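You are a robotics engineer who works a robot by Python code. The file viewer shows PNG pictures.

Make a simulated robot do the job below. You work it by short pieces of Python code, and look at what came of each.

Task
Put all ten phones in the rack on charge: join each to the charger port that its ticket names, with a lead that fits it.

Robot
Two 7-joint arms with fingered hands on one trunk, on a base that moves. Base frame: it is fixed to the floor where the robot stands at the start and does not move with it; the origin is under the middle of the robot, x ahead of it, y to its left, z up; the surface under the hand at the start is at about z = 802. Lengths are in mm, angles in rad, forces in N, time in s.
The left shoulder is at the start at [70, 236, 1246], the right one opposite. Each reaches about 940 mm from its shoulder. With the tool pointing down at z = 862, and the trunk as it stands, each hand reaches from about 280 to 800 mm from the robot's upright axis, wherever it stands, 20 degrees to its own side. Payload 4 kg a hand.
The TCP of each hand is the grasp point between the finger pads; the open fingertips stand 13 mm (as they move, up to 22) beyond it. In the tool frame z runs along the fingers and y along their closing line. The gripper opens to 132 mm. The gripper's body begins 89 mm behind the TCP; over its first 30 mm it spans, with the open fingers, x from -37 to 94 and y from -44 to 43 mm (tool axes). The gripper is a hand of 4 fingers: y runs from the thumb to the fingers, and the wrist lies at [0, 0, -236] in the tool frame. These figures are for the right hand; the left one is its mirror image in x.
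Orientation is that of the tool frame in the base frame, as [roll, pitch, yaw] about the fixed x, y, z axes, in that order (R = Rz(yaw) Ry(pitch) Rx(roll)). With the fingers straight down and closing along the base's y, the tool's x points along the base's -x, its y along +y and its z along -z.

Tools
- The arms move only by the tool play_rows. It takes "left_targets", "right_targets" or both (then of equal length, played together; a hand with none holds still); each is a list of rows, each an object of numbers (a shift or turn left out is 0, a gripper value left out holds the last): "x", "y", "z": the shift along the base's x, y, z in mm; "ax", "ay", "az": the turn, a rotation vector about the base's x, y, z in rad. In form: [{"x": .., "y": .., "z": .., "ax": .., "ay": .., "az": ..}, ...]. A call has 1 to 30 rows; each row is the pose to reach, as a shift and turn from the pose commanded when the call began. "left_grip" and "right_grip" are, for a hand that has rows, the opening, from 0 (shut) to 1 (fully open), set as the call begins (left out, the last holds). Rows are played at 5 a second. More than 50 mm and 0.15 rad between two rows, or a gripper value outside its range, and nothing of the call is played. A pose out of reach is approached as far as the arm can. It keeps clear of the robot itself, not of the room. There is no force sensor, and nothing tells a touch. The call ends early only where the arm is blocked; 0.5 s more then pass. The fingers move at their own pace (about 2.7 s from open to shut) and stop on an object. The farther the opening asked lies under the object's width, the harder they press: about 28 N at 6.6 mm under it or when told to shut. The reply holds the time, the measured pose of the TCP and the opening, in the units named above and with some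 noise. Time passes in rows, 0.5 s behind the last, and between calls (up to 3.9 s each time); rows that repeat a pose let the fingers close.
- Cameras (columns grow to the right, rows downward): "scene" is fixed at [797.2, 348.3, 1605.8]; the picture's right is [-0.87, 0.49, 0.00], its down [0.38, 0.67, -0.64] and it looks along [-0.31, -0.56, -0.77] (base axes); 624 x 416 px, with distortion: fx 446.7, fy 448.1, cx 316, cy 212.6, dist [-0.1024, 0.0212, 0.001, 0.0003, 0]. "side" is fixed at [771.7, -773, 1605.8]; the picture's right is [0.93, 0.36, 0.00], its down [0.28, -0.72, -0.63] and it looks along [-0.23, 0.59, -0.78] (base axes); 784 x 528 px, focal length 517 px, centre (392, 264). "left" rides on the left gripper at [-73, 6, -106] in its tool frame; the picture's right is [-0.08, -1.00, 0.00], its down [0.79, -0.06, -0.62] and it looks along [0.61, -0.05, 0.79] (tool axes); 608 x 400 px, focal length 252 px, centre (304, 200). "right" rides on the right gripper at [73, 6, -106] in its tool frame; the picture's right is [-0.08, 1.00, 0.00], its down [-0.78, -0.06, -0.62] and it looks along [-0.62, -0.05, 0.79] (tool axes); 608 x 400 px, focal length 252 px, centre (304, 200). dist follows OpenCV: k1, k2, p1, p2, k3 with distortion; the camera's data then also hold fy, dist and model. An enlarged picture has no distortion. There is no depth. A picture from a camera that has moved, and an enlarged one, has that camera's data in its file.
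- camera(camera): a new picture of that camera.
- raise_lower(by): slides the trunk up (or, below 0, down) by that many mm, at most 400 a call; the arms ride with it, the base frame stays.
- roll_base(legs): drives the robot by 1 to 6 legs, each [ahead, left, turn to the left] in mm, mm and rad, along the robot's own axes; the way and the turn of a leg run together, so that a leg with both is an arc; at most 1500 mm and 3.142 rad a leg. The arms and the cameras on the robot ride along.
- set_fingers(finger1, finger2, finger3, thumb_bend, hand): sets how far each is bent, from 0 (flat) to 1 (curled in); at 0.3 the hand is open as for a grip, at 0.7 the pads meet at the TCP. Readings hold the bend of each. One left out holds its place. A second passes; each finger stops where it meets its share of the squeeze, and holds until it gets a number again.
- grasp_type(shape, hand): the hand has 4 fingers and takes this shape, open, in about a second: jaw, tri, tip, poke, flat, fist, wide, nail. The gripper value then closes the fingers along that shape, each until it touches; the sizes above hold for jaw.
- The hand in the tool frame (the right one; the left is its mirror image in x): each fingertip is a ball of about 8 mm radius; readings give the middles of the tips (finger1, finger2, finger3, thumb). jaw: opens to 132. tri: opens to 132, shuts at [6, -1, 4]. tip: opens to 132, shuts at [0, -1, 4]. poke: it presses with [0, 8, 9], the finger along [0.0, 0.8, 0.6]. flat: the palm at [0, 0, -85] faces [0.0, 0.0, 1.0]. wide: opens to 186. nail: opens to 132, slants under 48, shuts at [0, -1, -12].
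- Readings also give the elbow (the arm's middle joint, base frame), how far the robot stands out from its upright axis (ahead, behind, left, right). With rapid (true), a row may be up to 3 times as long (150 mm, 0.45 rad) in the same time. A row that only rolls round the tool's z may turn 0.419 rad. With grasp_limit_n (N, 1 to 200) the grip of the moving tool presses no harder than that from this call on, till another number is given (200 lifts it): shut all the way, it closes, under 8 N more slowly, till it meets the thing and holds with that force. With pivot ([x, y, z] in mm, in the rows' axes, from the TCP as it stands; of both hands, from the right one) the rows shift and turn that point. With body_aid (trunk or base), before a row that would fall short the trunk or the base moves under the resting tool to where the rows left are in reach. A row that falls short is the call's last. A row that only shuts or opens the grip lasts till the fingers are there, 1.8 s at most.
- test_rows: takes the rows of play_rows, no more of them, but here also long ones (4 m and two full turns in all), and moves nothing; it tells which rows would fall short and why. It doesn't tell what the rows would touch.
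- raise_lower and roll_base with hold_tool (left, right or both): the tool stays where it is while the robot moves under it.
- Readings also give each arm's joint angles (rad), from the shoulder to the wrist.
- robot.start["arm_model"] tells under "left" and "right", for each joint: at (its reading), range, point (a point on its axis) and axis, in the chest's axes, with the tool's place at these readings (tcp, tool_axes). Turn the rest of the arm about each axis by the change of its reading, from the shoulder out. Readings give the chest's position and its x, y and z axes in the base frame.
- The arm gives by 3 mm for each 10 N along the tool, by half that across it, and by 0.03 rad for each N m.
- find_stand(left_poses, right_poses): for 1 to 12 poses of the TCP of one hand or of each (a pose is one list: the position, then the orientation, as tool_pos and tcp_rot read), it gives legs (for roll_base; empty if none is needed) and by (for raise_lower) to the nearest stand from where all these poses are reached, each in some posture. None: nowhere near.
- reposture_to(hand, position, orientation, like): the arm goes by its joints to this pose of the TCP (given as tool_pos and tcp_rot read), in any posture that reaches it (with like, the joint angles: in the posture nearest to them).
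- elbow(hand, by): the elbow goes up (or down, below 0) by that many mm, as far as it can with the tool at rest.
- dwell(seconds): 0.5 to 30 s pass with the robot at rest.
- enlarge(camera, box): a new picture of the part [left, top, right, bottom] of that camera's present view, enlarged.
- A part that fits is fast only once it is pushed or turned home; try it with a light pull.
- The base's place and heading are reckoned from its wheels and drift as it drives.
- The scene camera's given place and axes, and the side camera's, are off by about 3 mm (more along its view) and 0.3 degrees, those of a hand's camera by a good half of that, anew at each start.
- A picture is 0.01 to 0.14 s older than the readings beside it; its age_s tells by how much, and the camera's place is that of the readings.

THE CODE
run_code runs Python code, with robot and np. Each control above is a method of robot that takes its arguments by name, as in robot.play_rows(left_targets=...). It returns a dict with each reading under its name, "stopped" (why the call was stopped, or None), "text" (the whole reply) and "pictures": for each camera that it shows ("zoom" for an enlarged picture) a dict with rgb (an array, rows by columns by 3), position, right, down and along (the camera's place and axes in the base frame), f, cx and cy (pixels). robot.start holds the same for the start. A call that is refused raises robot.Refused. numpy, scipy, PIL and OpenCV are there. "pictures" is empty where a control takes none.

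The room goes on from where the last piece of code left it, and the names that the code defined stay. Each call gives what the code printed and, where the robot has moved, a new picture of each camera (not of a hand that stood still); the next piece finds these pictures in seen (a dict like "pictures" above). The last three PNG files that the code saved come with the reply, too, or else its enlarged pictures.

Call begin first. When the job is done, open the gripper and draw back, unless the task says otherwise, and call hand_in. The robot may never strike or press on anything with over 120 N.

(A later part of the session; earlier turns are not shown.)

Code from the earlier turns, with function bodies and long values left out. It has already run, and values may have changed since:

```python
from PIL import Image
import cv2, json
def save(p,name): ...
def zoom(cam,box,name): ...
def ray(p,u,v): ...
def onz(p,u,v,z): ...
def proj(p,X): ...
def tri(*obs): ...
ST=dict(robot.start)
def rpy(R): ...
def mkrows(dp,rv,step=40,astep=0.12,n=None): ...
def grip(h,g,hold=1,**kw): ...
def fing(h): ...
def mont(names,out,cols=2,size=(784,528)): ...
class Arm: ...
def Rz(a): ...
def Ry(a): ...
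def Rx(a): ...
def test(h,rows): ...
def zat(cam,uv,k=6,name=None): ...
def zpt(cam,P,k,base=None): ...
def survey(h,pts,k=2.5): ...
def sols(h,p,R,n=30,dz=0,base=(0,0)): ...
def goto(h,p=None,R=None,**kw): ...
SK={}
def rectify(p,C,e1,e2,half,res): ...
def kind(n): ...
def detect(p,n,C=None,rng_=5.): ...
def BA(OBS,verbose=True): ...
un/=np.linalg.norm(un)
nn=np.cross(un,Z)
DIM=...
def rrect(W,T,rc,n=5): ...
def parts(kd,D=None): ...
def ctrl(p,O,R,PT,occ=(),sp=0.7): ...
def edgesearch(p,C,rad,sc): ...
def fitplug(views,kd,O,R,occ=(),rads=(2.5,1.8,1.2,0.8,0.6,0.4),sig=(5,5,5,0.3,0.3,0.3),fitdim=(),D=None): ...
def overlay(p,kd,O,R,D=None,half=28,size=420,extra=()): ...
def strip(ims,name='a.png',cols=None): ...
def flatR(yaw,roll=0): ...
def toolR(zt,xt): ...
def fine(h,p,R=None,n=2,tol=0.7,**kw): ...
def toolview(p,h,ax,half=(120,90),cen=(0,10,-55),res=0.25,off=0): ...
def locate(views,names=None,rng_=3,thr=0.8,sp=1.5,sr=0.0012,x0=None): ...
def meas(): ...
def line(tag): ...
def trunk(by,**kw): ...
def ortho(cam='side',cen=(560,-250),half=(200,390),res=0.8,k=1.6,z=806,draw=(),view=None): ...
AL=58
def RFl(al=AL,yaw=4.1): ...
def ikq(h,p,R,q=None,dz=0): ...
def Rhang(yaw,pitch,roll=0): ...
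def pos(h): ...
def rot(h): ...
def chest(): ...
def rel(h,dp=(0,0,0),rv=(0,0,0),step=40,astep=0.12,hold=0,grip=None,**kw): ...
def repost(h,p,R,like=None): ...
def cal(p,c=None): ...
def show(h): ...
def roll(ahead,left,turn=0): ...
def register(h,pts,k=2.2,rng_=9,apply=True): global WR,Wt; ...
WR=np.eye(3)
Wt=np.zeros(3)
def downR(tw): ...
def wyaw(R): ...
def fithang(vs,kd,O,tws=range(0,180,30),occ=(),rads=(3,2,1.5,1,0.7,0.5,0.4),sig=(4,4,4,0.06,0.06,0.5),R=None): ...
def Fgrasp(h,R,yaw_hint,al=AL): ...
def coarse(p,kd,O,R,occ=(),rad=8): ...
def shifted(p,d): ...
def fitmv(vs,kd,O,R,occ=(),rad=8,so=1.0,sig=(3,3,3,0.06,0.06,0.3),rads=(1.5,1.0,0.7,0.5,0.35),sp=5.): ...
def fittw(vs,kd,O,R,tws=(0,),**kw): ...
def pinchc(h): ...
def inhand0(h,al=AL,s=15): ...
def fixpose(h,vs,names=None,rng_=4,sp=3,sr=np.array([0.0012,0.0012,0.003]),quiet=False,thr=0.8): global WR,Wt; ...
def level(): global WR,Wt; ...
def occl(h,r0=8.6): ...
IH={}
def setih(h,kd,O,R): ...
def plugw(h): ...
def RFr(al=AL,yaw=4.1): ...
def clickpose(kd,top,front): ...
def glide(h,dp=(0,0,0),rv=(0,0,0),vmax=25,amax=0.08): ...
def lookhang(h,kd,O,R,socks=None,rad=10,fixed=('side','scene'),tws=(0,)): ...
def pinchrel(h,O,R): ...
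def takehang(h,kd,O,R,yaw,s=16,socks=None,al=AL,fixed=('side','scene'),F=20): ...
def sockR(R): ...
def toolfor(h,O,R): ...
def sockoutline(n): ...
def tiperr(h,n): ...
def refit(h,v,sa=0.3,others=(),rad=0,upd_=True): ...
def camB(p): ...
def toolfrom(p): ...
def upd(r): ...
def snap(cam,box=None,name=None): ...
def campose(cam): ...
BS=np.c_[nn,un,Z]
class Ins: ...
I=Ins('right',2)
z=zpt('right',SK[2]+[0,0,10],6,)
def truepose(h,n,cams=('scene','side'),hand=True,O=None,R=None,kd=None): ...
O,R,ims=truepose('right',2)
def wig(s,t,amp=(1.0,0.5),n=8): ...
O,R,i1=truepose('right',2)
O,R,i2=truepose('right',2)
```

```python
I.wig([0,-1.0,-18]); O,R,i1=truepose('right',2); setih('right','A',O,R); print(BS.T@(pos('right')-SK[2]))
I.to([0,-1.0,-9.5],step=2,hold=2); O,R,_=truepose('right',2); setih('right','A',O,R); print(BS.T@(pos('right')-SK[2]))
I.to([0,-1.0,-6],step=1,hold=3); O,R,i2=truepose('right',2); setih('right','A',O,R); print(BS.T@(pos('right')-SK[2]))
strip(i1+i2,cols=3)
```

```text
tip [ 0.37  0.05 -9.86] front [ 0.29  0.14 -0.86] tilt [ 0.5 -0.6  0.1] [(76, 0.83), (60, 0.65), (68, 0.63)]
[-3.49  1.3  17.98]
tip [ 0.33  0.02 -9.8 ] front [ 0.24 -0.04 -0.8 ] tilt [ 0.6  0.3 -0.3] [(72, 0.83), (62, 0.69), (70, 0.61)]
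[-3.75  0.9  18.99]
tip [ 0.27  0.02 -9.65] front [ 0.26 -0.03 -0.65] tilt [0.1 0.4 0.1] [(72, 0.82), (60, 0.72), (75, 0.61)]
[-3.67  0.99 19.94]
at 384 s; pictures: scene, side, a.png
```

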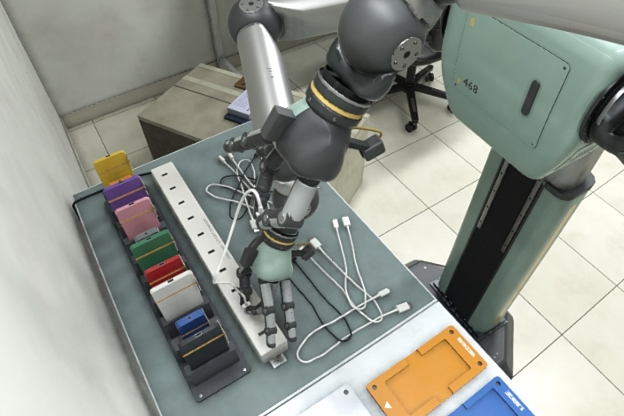

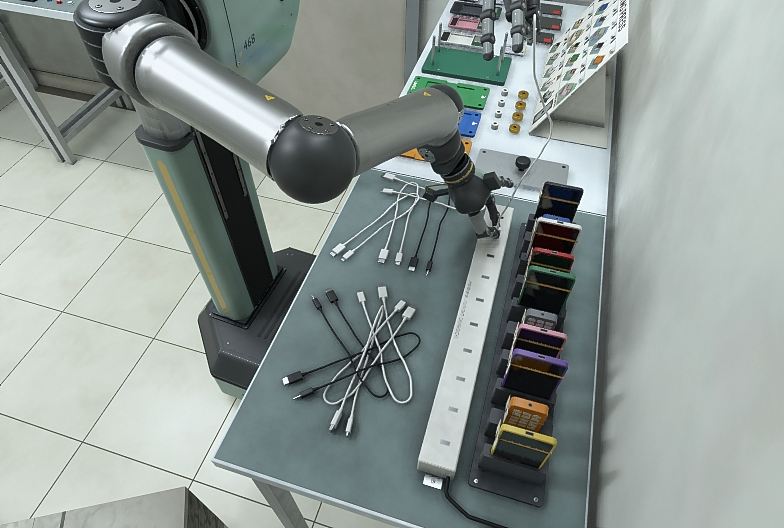

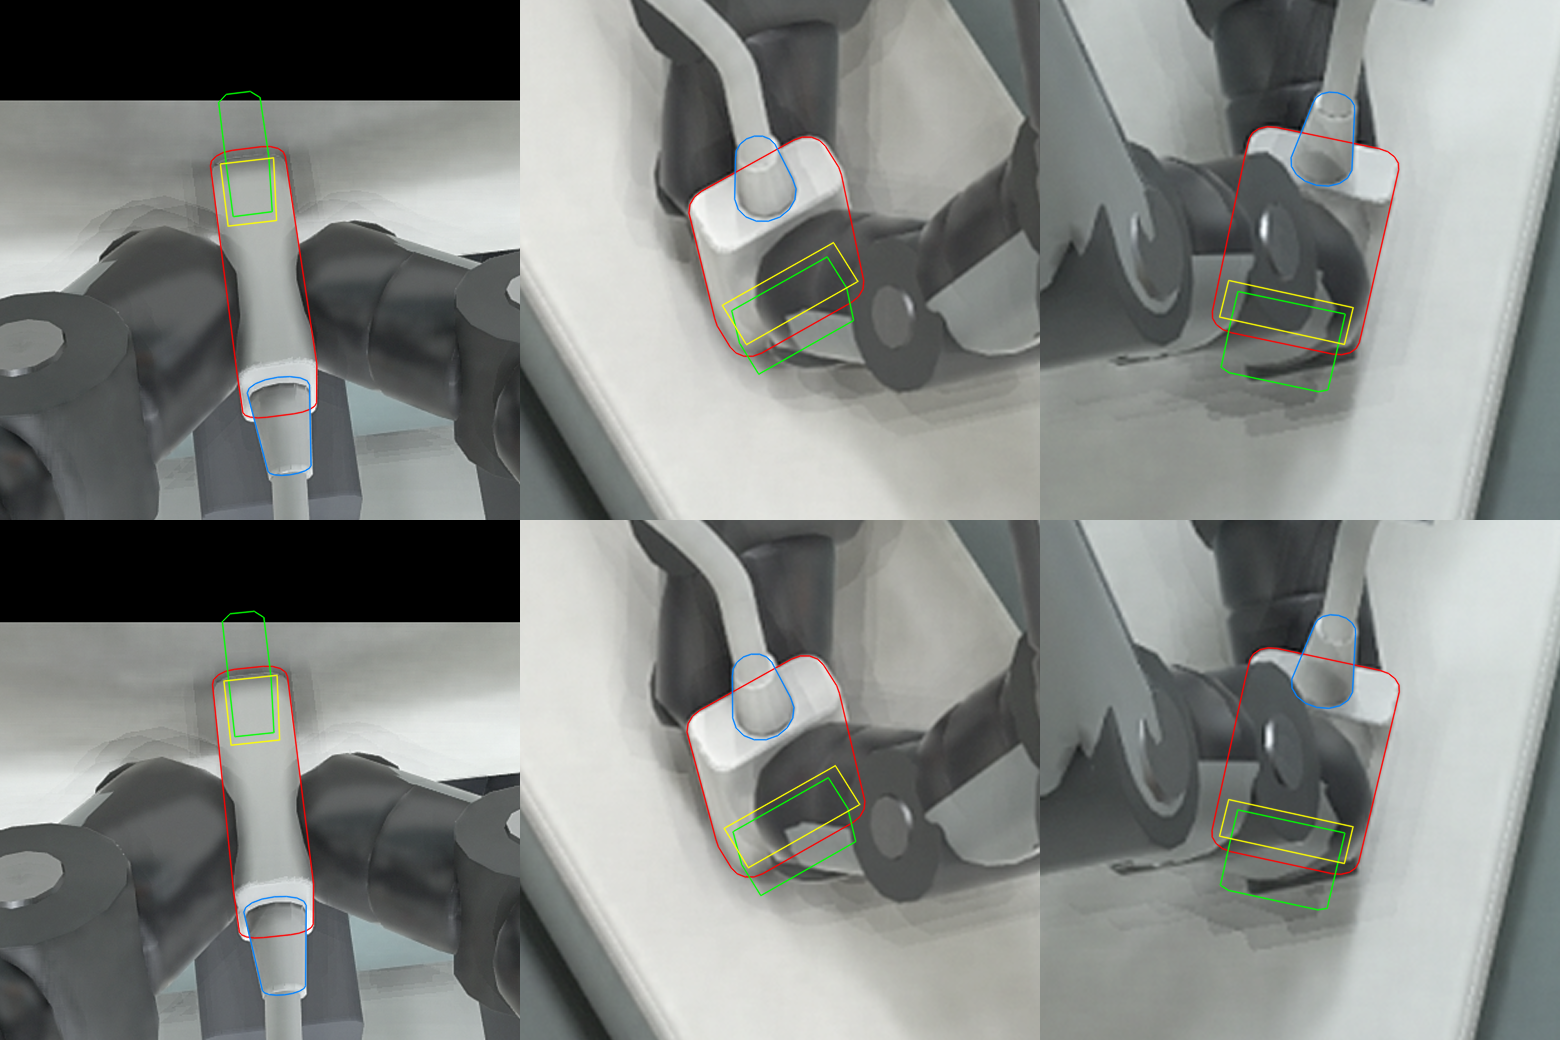

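```python
def letgo(h,back=60):
    upd(robot.set_fingers(finger2=0.62,thumb_bend=0.61,hand=h)); fing(h)
    zt=rot(h)[:,2]; hz=zt*[1,1,0]; hz/=np.linalg.norm(hz)
    rel(h,-hz*22+[0,0,6],step=8); rel(h,-hz*(back-22)+[0,0,back*0.5],step=20)
I.to([0,-1.0,-10.5],step=2,hold=1)
letgo('right')
O,R,ims=truepose('right',2,O=SK[2].copy(),R=downR(4.1),kd='A'); strip(ims)
```

```text
right fingers w 116.6 bend [0.0, 0.62, 0.0, 0.61] tips [[23.4, 104.0, -13.7], [-0.2, 20.9, 4.9], [-22.8, 102.5, -13.4], [-0.8, -24.5, 2.5]] t 387.1
tip [ 0.43  0.13 -8.99] front [0.32 0.   0.01] tilt [ 0.7  0.8 -0.1] [(116, 0.78), (92, 0.47), (112, 0.62)]
at 389 s; pictures: scene, right, side, a.png
```

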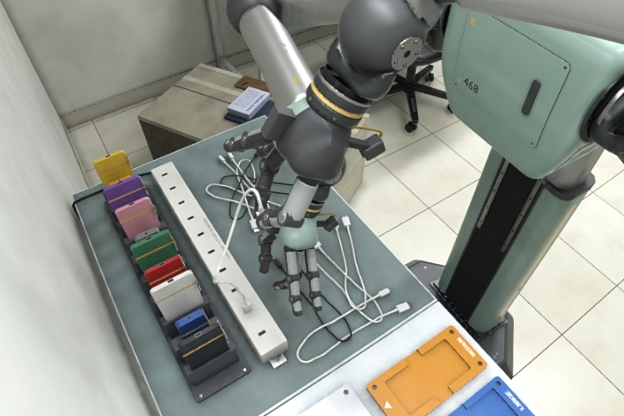

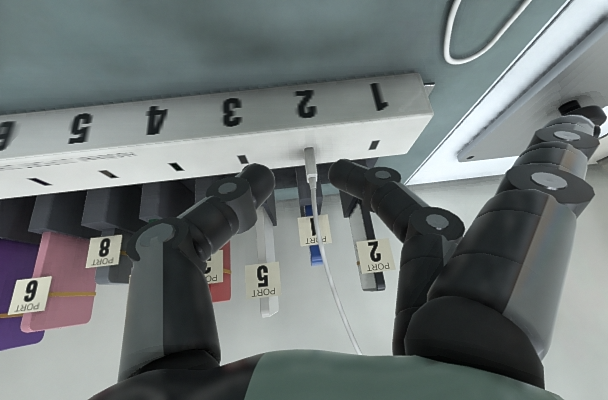

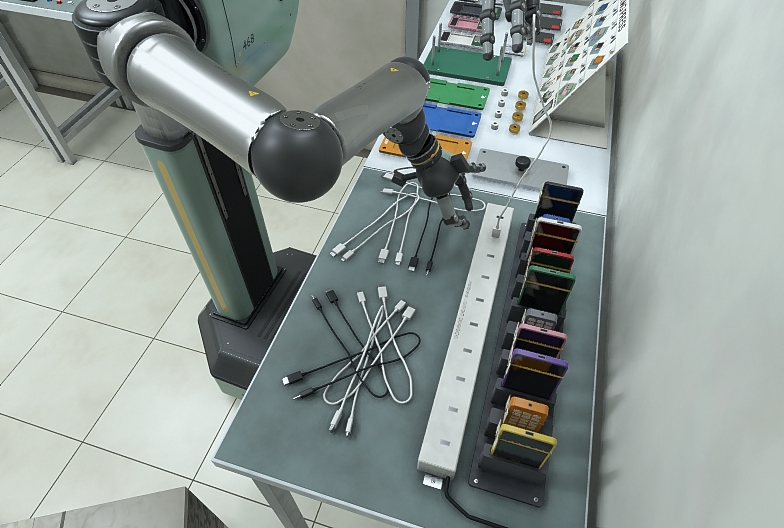

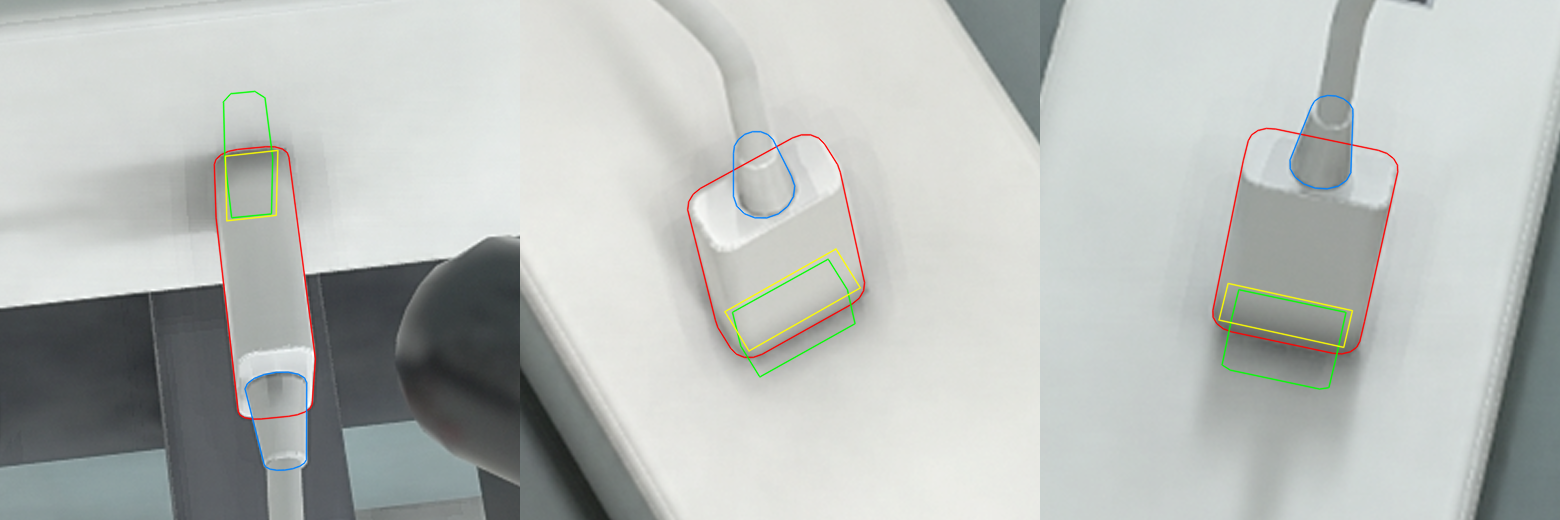

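```python
level()
goto('right',[610,-330,1000],RFr(AL,30),step=30); show('right')
n='black'
O,R=plugw('left'); Rt=sockR(R)
p,Rr=toolfor('left',SK[n]+[0,0,6.5+14],Rt); print(p,ikq('left',p,Rr))
goto('left',p+[-10,0,50],Rr,step=20,astep=0.06); fine('left',p,Rr,step=10); show('left'); fing('left')
w=zpt('left',SK[n]+[0,0,16],1.6); fixpose('left',[w],rng_=5)
v=cal(zpt('left',SK[n]+[0,0,25],3.6)); b=cal(zpt('scene',SK[n]+[0,0,25],8)); c=cal(zpt('side',SK[n]+[0,0,25],8))
O,R=plugw('left')
O,R,ims=fittw([v,c,b],'C',O,R,occ=occl('left'),so=0.5,rad=4,sp=2)
strip([overlay(x,'C',O,R,extra=[sockoutline(n)],half=34,size=520) for x in(v,c,b)]); save(w,'b.png')
```

```text
right pos [ 609.8 -328.9 1000.3] z [ 0.45  0.27 -0.85] x [-0.74 -0.43 -0.53] w 116.7 q [ 1.76  1.44 -1.69  2.27 -1.07 -0.11  0.29] elb [ 257. -606. 1260.] t 392.6
[810.7    5.09 998.8 ] (array([ 1.76,  0.27, -1.8 ,  1.47, -1.15, -0.32,  1.2 ]), np.float64(0.0), 0.32, array([ 519.,  271., 1307.]))
left pos [811.2   3.  999.1] z [ 0.55 -0.05 -0.84] x [0.84 0.04 0.55] w 100.3 q [ 1.99  0.18 -2.15  1.53 -0.91 -0.13  1.39] elb [ 506.  243. 1376.] t 397.3
left fingers w 100.3 bend [0.0, 0.71, 0.01, 0.69] tips [[-22.7, 103.1, -14.3], [0.1, 6.8, 4.1], [23.6, 101.5, -10.1], [0.2, -8.0, 2.0]] t 397.3
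fixpose [0.04 0.33 0.06] [ 0. -0.  0.] 0.0 ['black'] NOT APPLIED
fit [811.89   1.97 981.12] axis [ 0.01  0.03 -1.  ] wyaw 3.9 [(60, 0.78), (44, 0.48), (20, 0.8)] offs [2.2, 0.4]
at 397 s; pictures: scene, right, left, side, a.png, b.png
```

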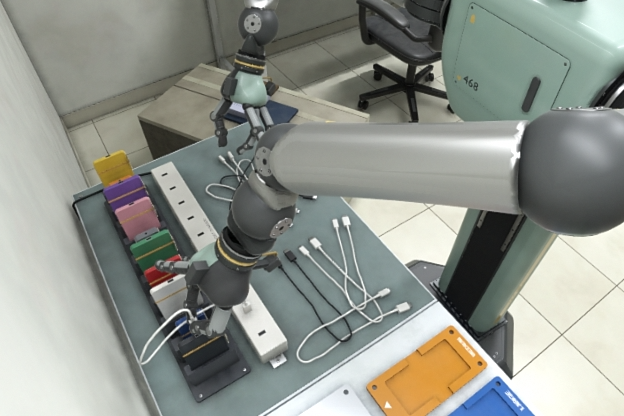

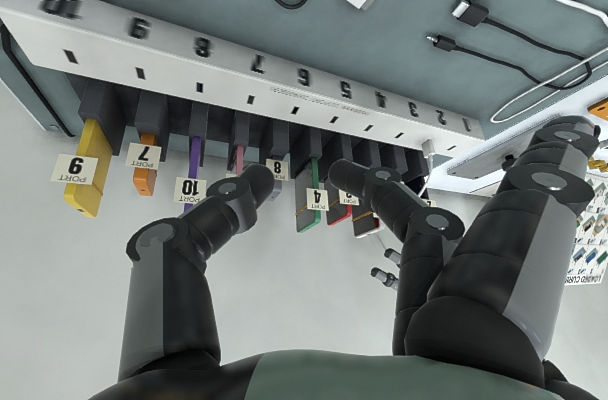

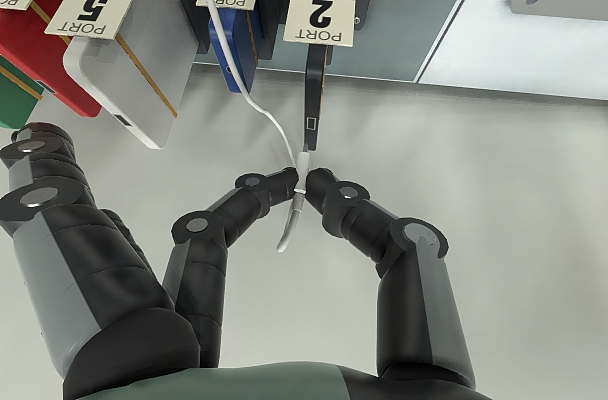

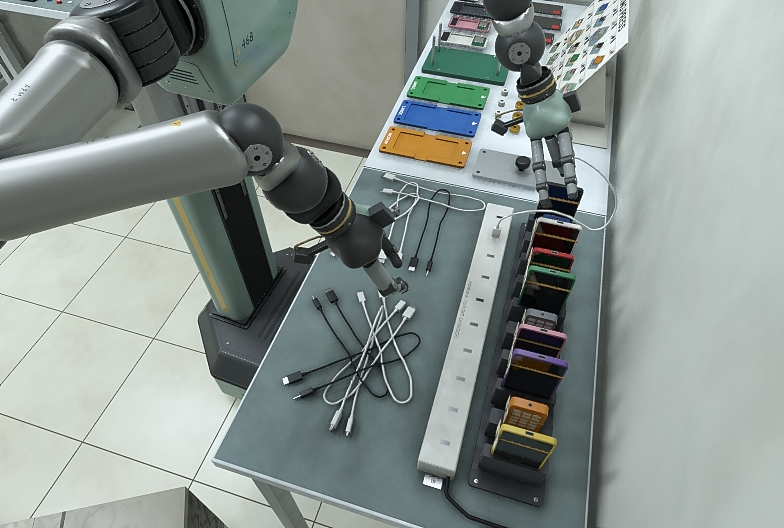

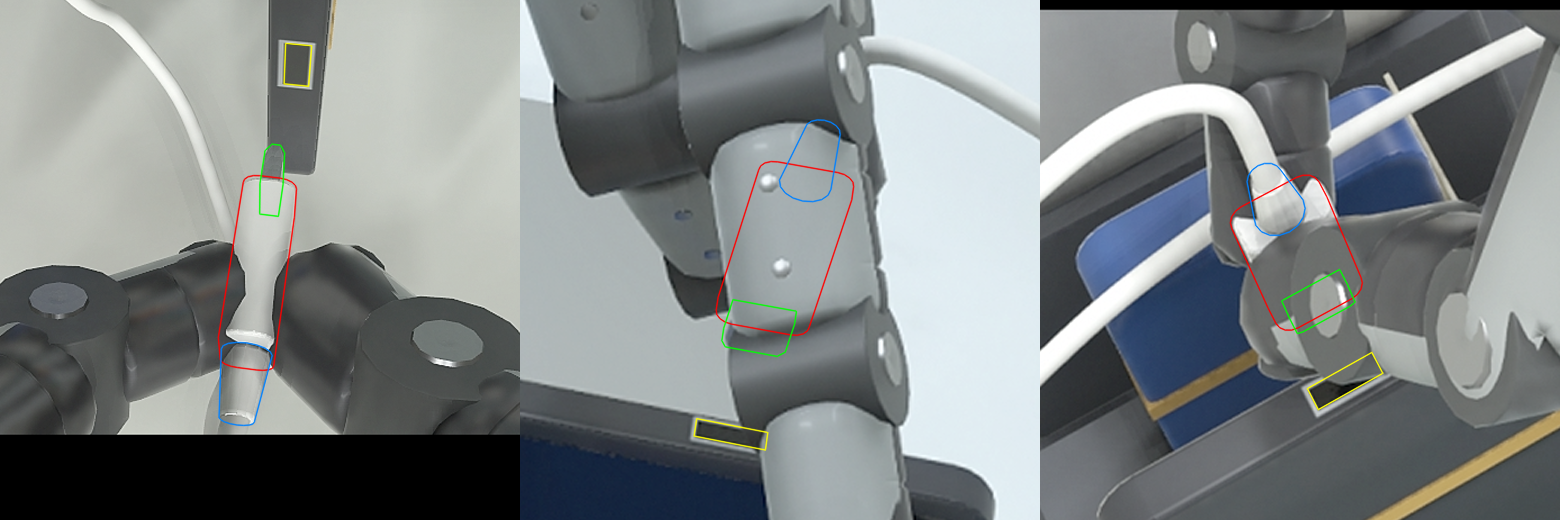

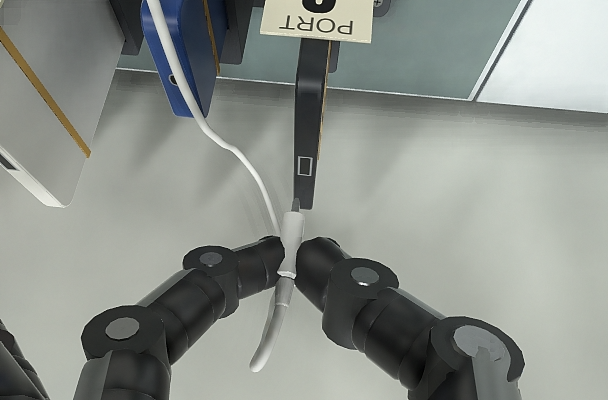

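```python
def fixpose(h,vs,names=None,rng_=4,sp=3,sr=np.array([0.0012,0.0012,0.003]),quiet=False,thr=0.8,nmin=1):
    global WR,Wt
    cv_=[cal(v) for v in vs]
    x,e,ns,ap=locate(cv_,names=names,rng_=rng_,sp=sp,sr=sr,thr=thr)
    ok=len(set(ns))>=nmin and e<0.4
    if not quiet or not ok: print('fixpose',x[:3],(x[3:]*1000).round(1),round(e,2),ns,'' if ok else 'NOT APPLIED')
    if ok:
        M=cv2.Rodrigues(np.array(x[3:]))[0]; c=cv_[0]['position']; WR=M@WR; Wt=M@(Wt-c)+c+x[:3]
    return ok
O,R,ims=truepose('left',n,cams=('scene',)); setih('left','C',O,R); print(IH['left'])
I=Ins('left',n,names=[n]); I.meas(tag='start')
for i in range(3):
    I.to([0,0,3.5-0.3*i]); I.meas(tag='hover')
I.pics(4); strip(ims,'b.png')
```

```text
tip [-1.39 -1.18 16.82] front [-1.53 -1.31 23.32] tilt [ 1.3  1.2 -0.3] [(36, 0.81), (22, 0.77)]
('C', array([-8.63,  0.82, 15.07]), array([[-0.53,  0.85,  0.  ],
       [-0.09, -0.05,  0.99],
       [ 0.85,  0.52,  0.1 ]]))
start tip [-1.45 -1.18 16.76] cmd [-1.45 -1.18 16.76] tilt [ 1.   1.4 -0.3] slip [ 0.1 -0.   0. ] [-0.   0.2 -0.3] [(59, 0.78)]
hover tip [-0.97  0.95  4.64] cmd [-0.48  0.47  4.07] tilt [ 0.8  1.2 -0.5] slip [ 0.1 -0.1  0. ] [ 0.2 -0.2 -0.1] [(60, 0.67)]
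hover tip [2.12 0.87 2.94] cmd [0.71 0.29 3.11] tilt [ 0.7  1.3 -0.3] slip [ 0.1 -0.  -0. ] [-0.2  0.1 -0.2] [(60, 0.73)]
hover tip [ 0.35 -0.02  2.75] cmd [ 0.09 -0.01  2.86] tilt [ 0.6  1.5 -0.2] slip [ 0.3 -0.2 -0. ] [-0.1  0.2 -0.1] [(60, 0.67)]
at 400 s; pictures: scene, left, side, a.png, b.png
```

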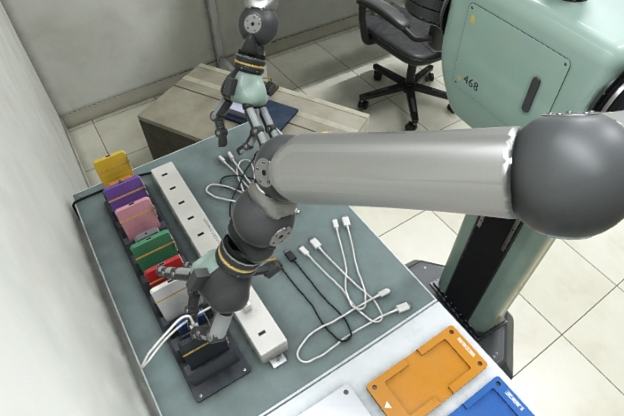

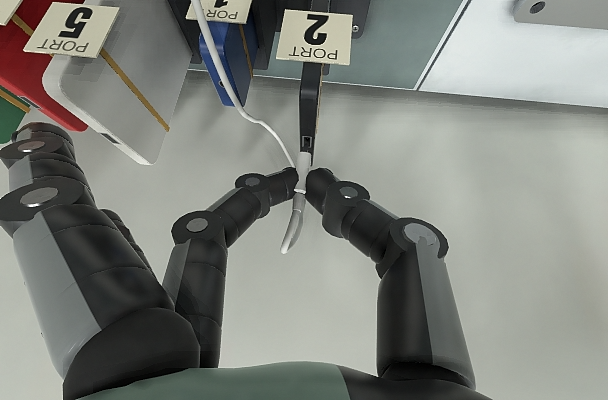

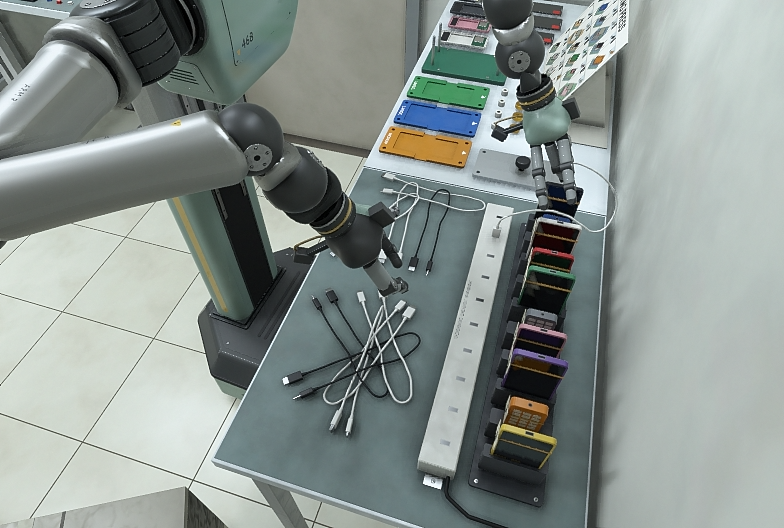

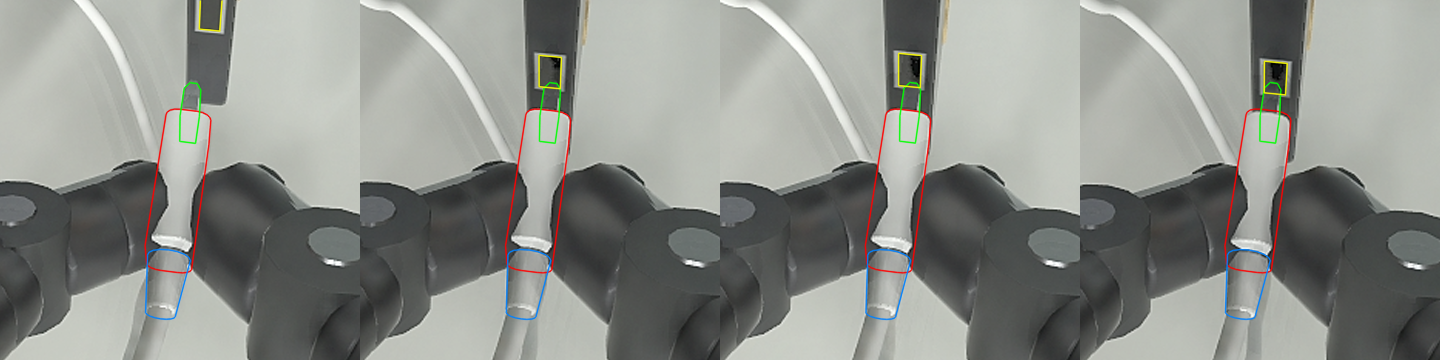

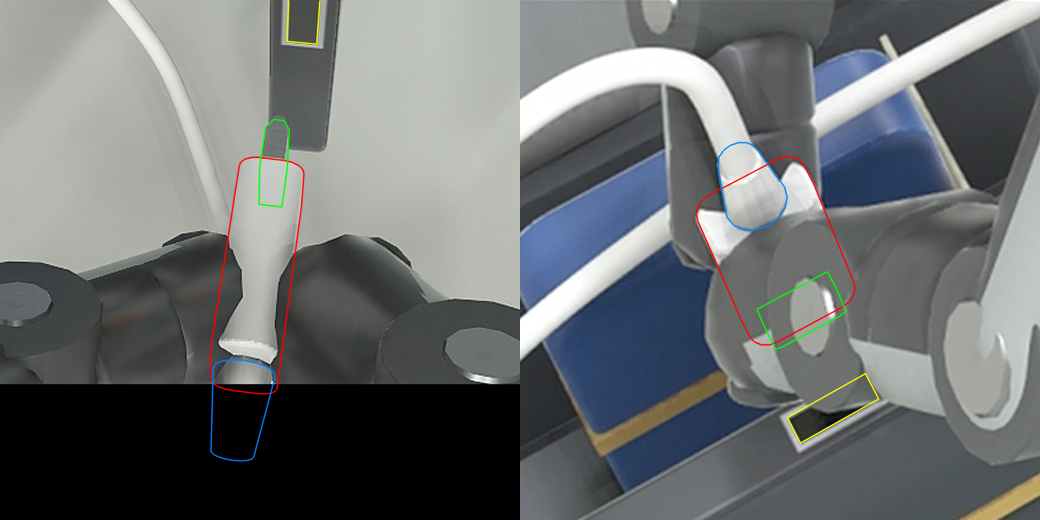

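```python
def tips(h): return pos(h)+np.array(ST[h+'_fingertips'])@rot(h).T
print(tips('left')-[0,0,9.3+8], SK['white'])
I.to([0,0,-3],step=1.5,hold=2); I.meas(False,'down')
save(zpt('left',SK[n]+[0,0,6],8),'b.png'); I.pics(1)
```

```text
[[786.98 -97.8  974.33]
 [815.08  -1.56 965.31]
 [827.98 -94.36 996.03]
 [813.85  13.31 966.18]] [ 820.84 -104.31  968.55]
down tip [ 0.5  -0.03 -0.49] cmd [ 0.  0. -3.] tilt [0.6 1.6 0.2] slip [-0.7  0.4 -0. ] [-0.4  0.1 -0.2] [(60, 0.73)]
at 401 s; pictures: scene, left, side, b.png, a.png
```

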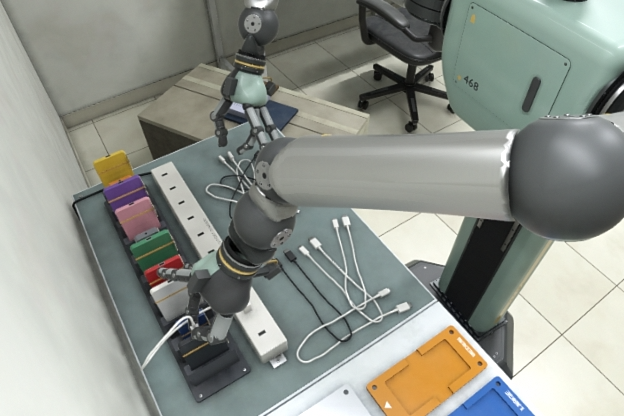

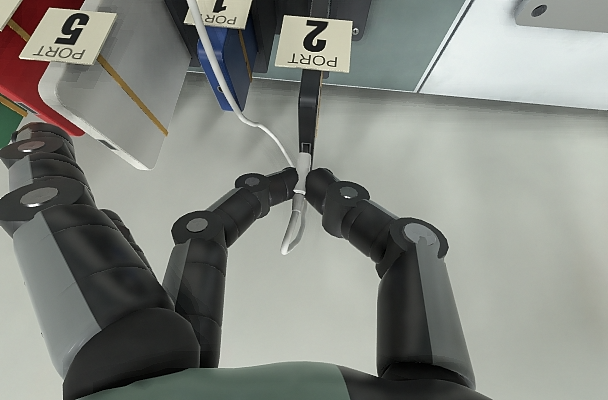

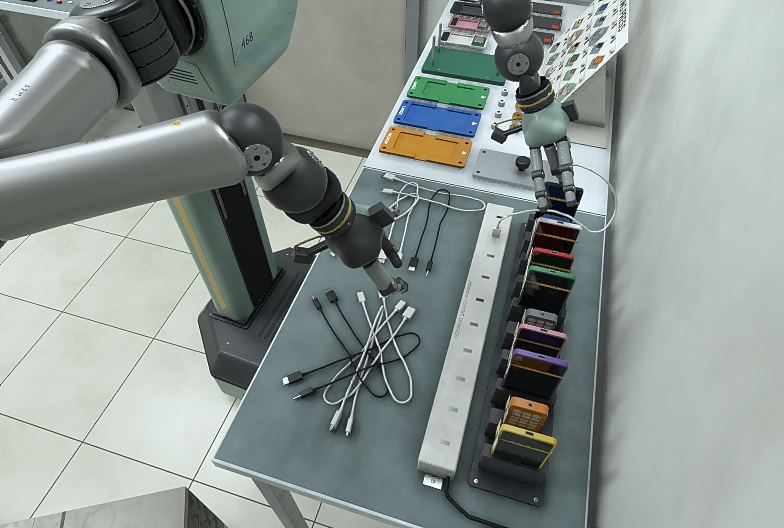

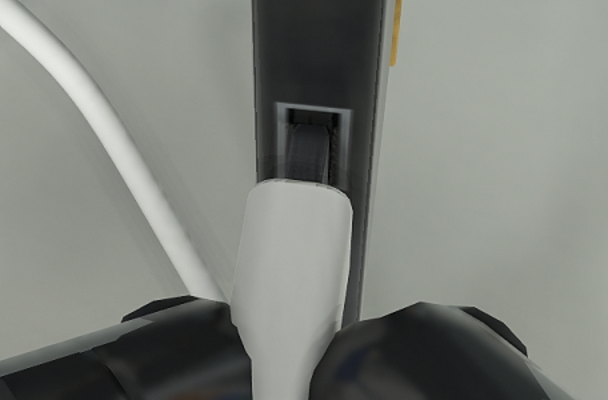

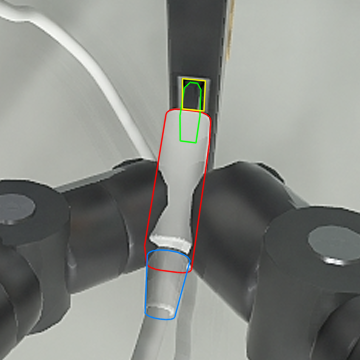

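```python
I.to([-1.6,0,-2.5],step=0.8,hold=2); I.meas(False,'back')
a=zpt('left',SK[n]+[0,0,6],8)
I.wig([-1.6,0,-5.5],amp=(0.7,0.4)); I.meas(False,'down')
b=zpt('left',SK[n]+[0,0,6],8); mont([a,b],'b.png',size=(608,400)); I.pics(2)
```

```text
fixpose [0. 0. 0.] [0. 0. 0.] 0 [] NOT APPLIED
back tip [-0.82 -0.18 -1.19] cmd [-1.6  0.  -2.5] tilt [0.2 1.6 0.3] slip [-0.2  0.1  0. ] [-0.   0.1 -0.4] [(59, 0.71)]
fixpose [0. 0. 0.] [0. 0. 0.] 0 [] NOT APPLIED
down tip [-1.16  0.57 -1.32] cmd [-1.6  0.  -5.5] tilt [0.7 1.6 0.6] slip [-0.2  0.1  0.1] [-0.4  0.1  0.3] [(58, 0.74)]
at 404 s; pictures: scene, side, b.png, a.png
```

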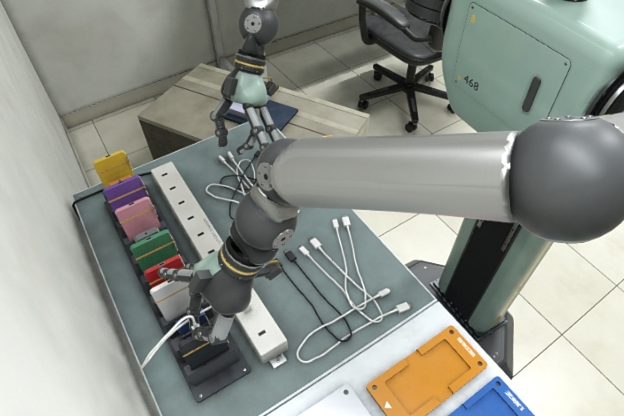

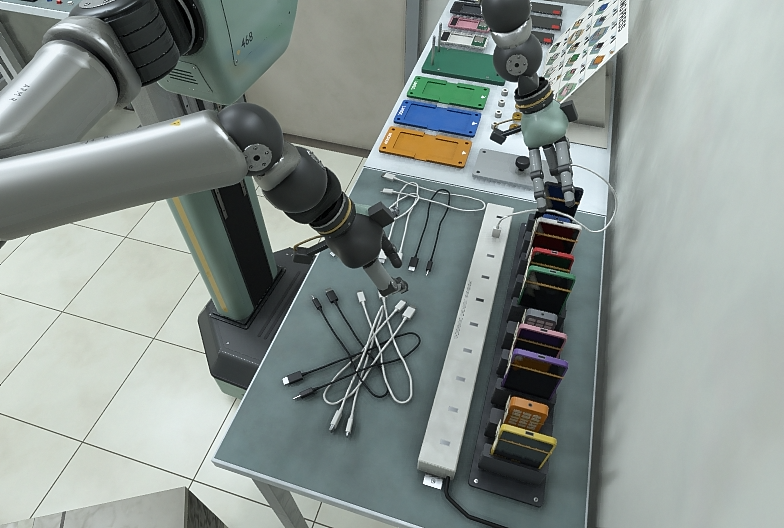

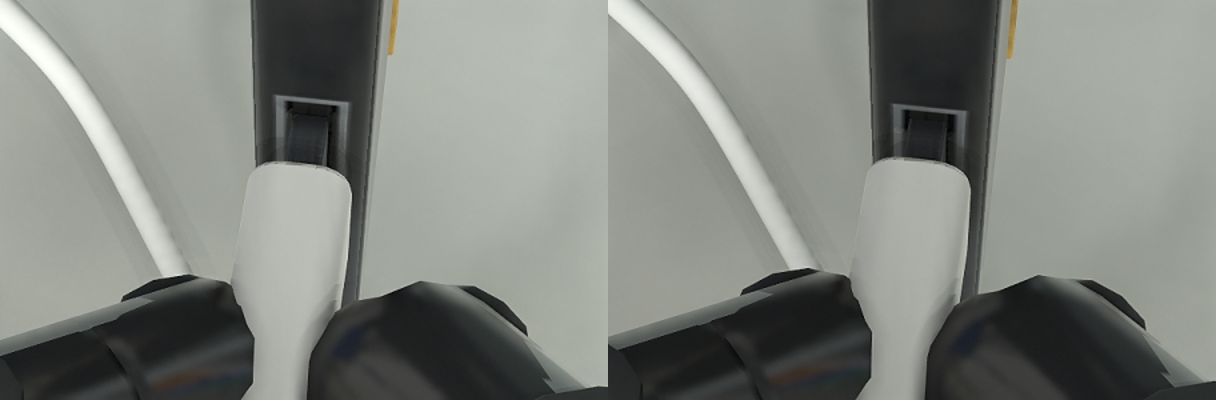

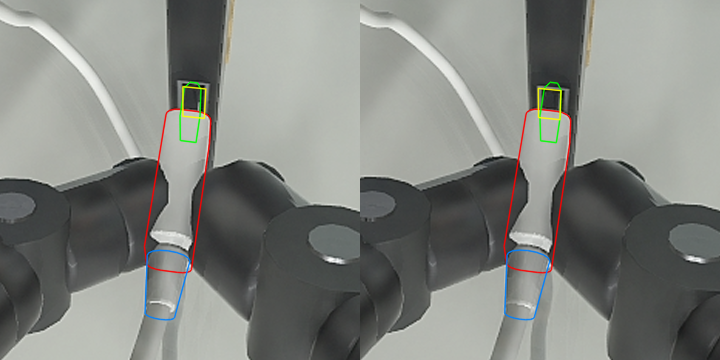

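```python
ims=[]
for z in(-9,-12):
    I.wig([-0.7,0,z],amp=(0.8,0.4)); ims.append(zpt('left',SK[n]+[0,0,10],5))
ims.append(zpt('scene',SK[n]+[0,0,15],10))
mont(ims,'b.png',cols=3,size=(608,400)); fing('left')
```

```text
left fingers w 99.7 bend [0.0, 0.71, 0.01, 0.69] tips [[-22.7, 103.1, -14.3], [0.1, 6.8, 4.1], [23.6, 101.5, -10.1], [0.2, -8.0, 2.0]] t 408.6
at 409 s; pictures: scene, left, side, b.png
```

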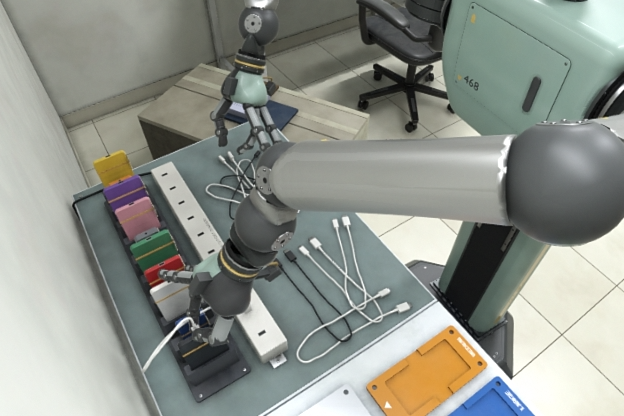

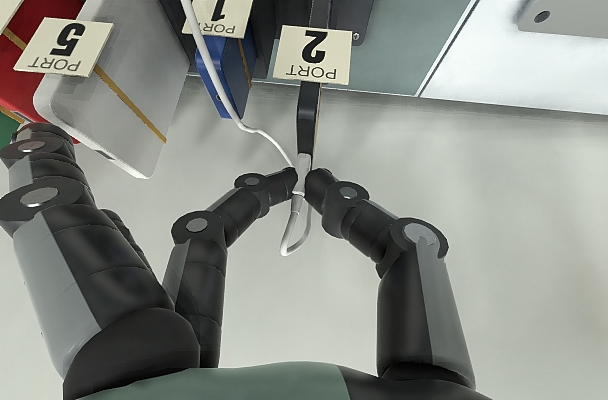

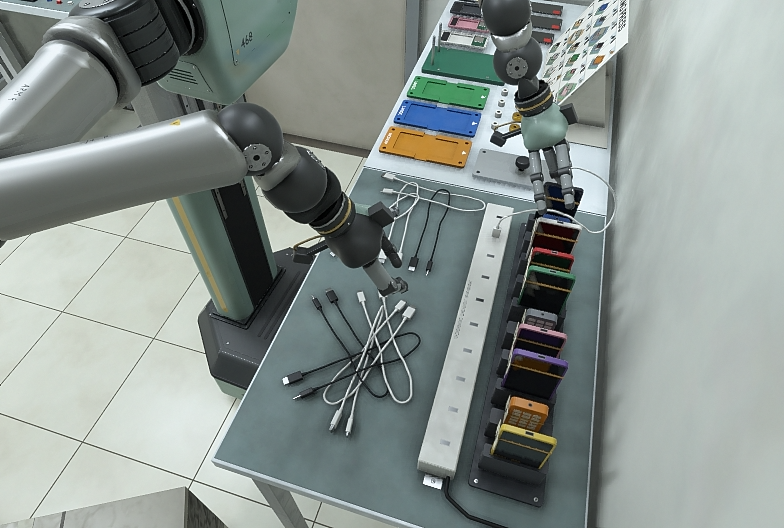

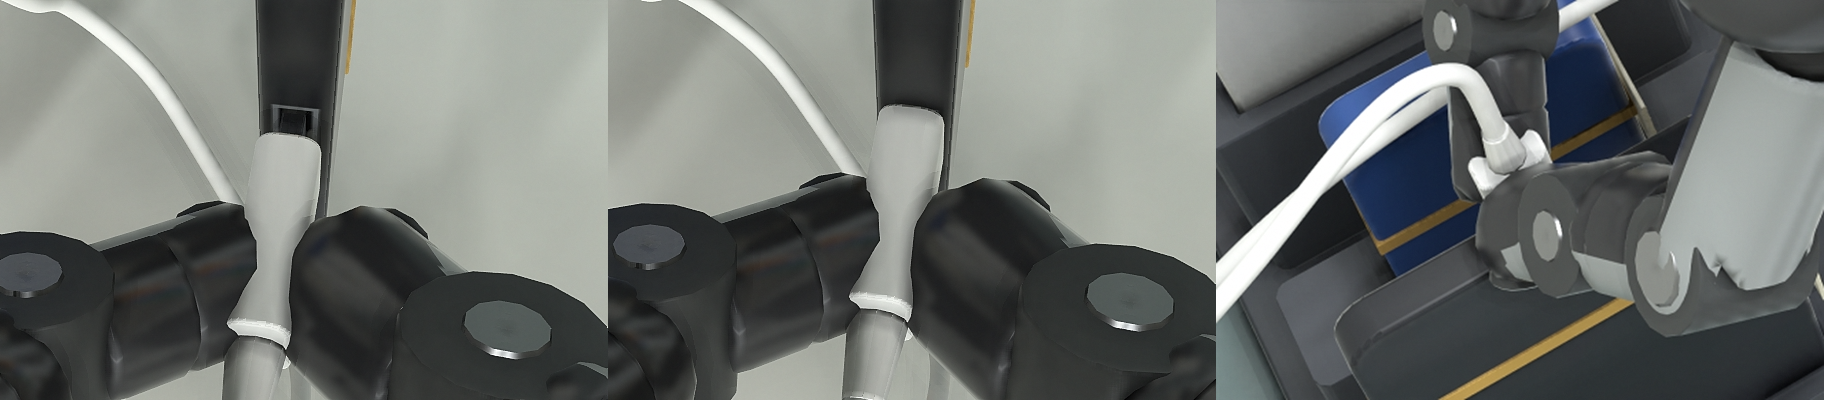

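```python
I.wig([-0.7,0,-15],amp=(0.7,0.3)); a=zpt('left',SK[n]+[0,0,10],5); print(BS.T@(pos('left')-SK[n]))
I.to([-0.3,0,-7.5],step=2,hold=2); print(BS.T@(pos('left')-SK[n]))
I.to([-0.3,0,-4.0],step=1,hold=3); b=zpt('left',SK[n]+[0,0,10],5); print(BS.T@(pos('left')-SK[n]))
I.to([-0.3,0,-8],step=2,hold=1)
letgo('left',80)
O,R,ims=truepose('left',n,O=SK[n].copy(),R=downR(4.1),kd='C'); strip(ims); mont([a,b],'b.png',size=(608,400))
```

```text
[-1.24  1.91 15.82]
[-0.72  1.02 17.37]
[-0.85  1.91 19.01]
left fingers w 115.3 bend [0.0, 0.62, 0.0, 0.61] tips [[-22.7, 103.1, -14.3], [0.2, 20.6, 4.6], [22.7, 104.0, -13.5], [0.1, -23.4, 2.8]] t 415.4
tip [ 0.73  0.13 -6.82] front [ 0.68  0.11 -0.32] tilt [0.4 0.2 1.4] [(99, 0.83), (76, 0.46), (98, 0.7)]
at 418 s; pictures: scene, left, side, a.png, b.png
```

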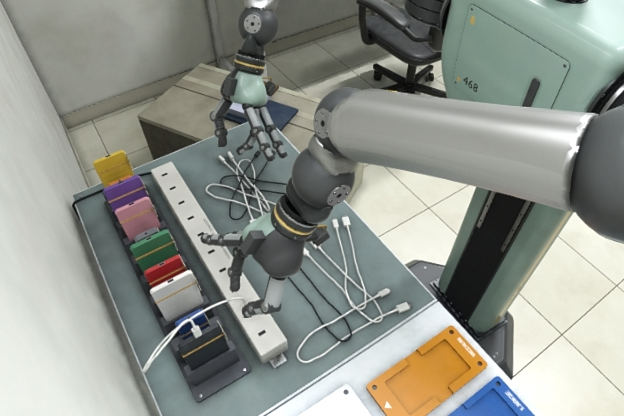

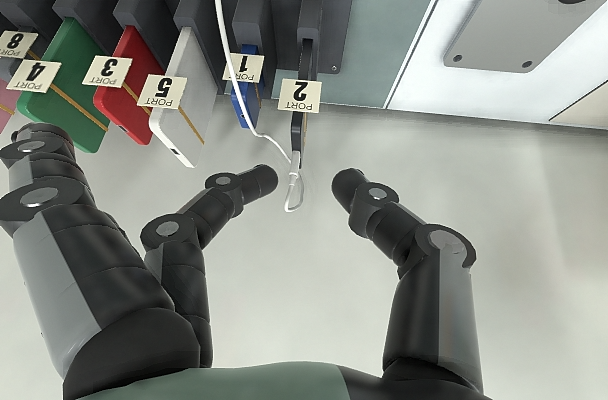

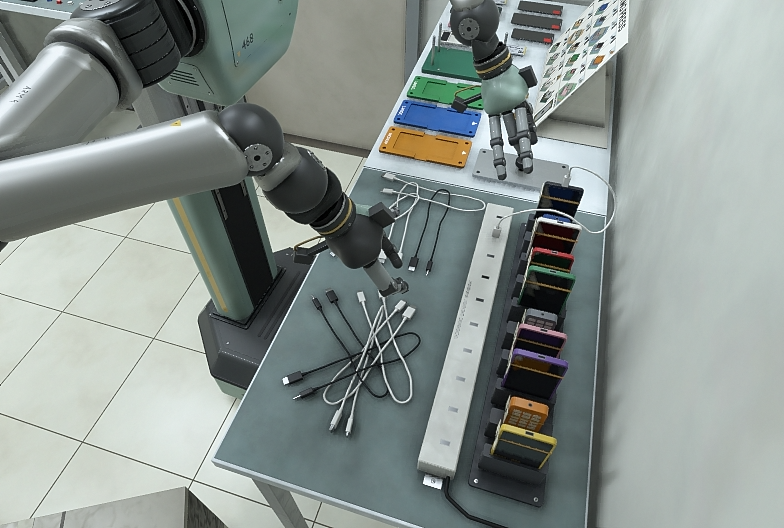

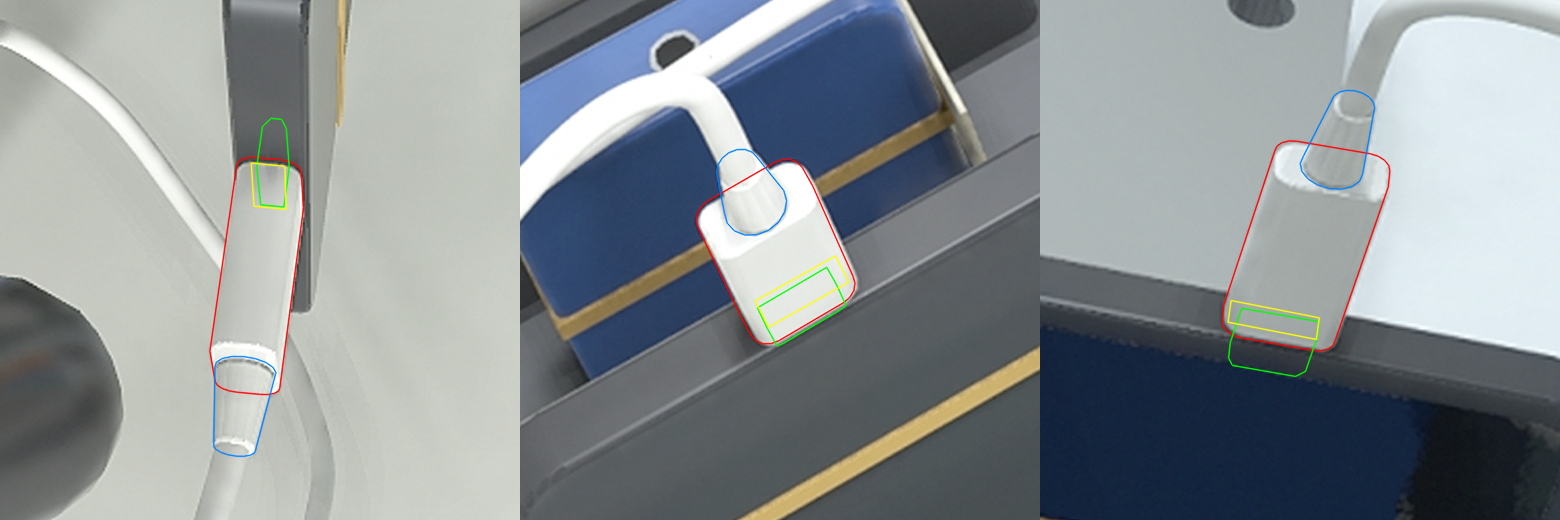

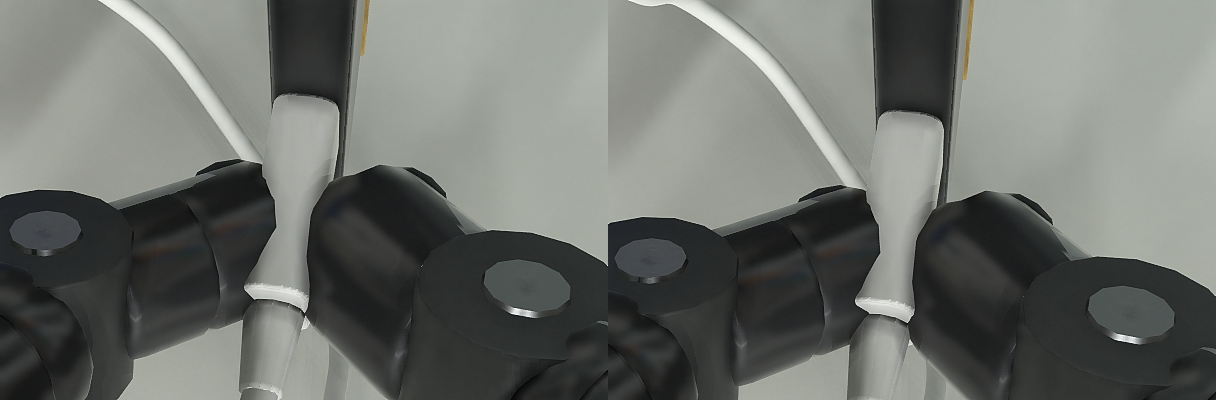

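```python
DIM['C'].update(T=6.6)
DONE=['black',2]
level()
a=cal(snap('left',[190,0,370,220])); 
b=cal(zpt('side',[830,-40,950],4)); c=cal(zpt('scene',[830,-40,950],4))
mont([a,b,c],'a.png',cols=3,size=(608,400))
goto('left',[640,150,1080]); 
goto('right',[590,-400,1050])
im,pv=ortho(cen=(550,-230),half=(190,350),res=0.55,k=1.55); Image.fromarray(im).save('b.png')
```

```text
at 421 s; pictures: scene, right, left, side, a.png, b.png
```

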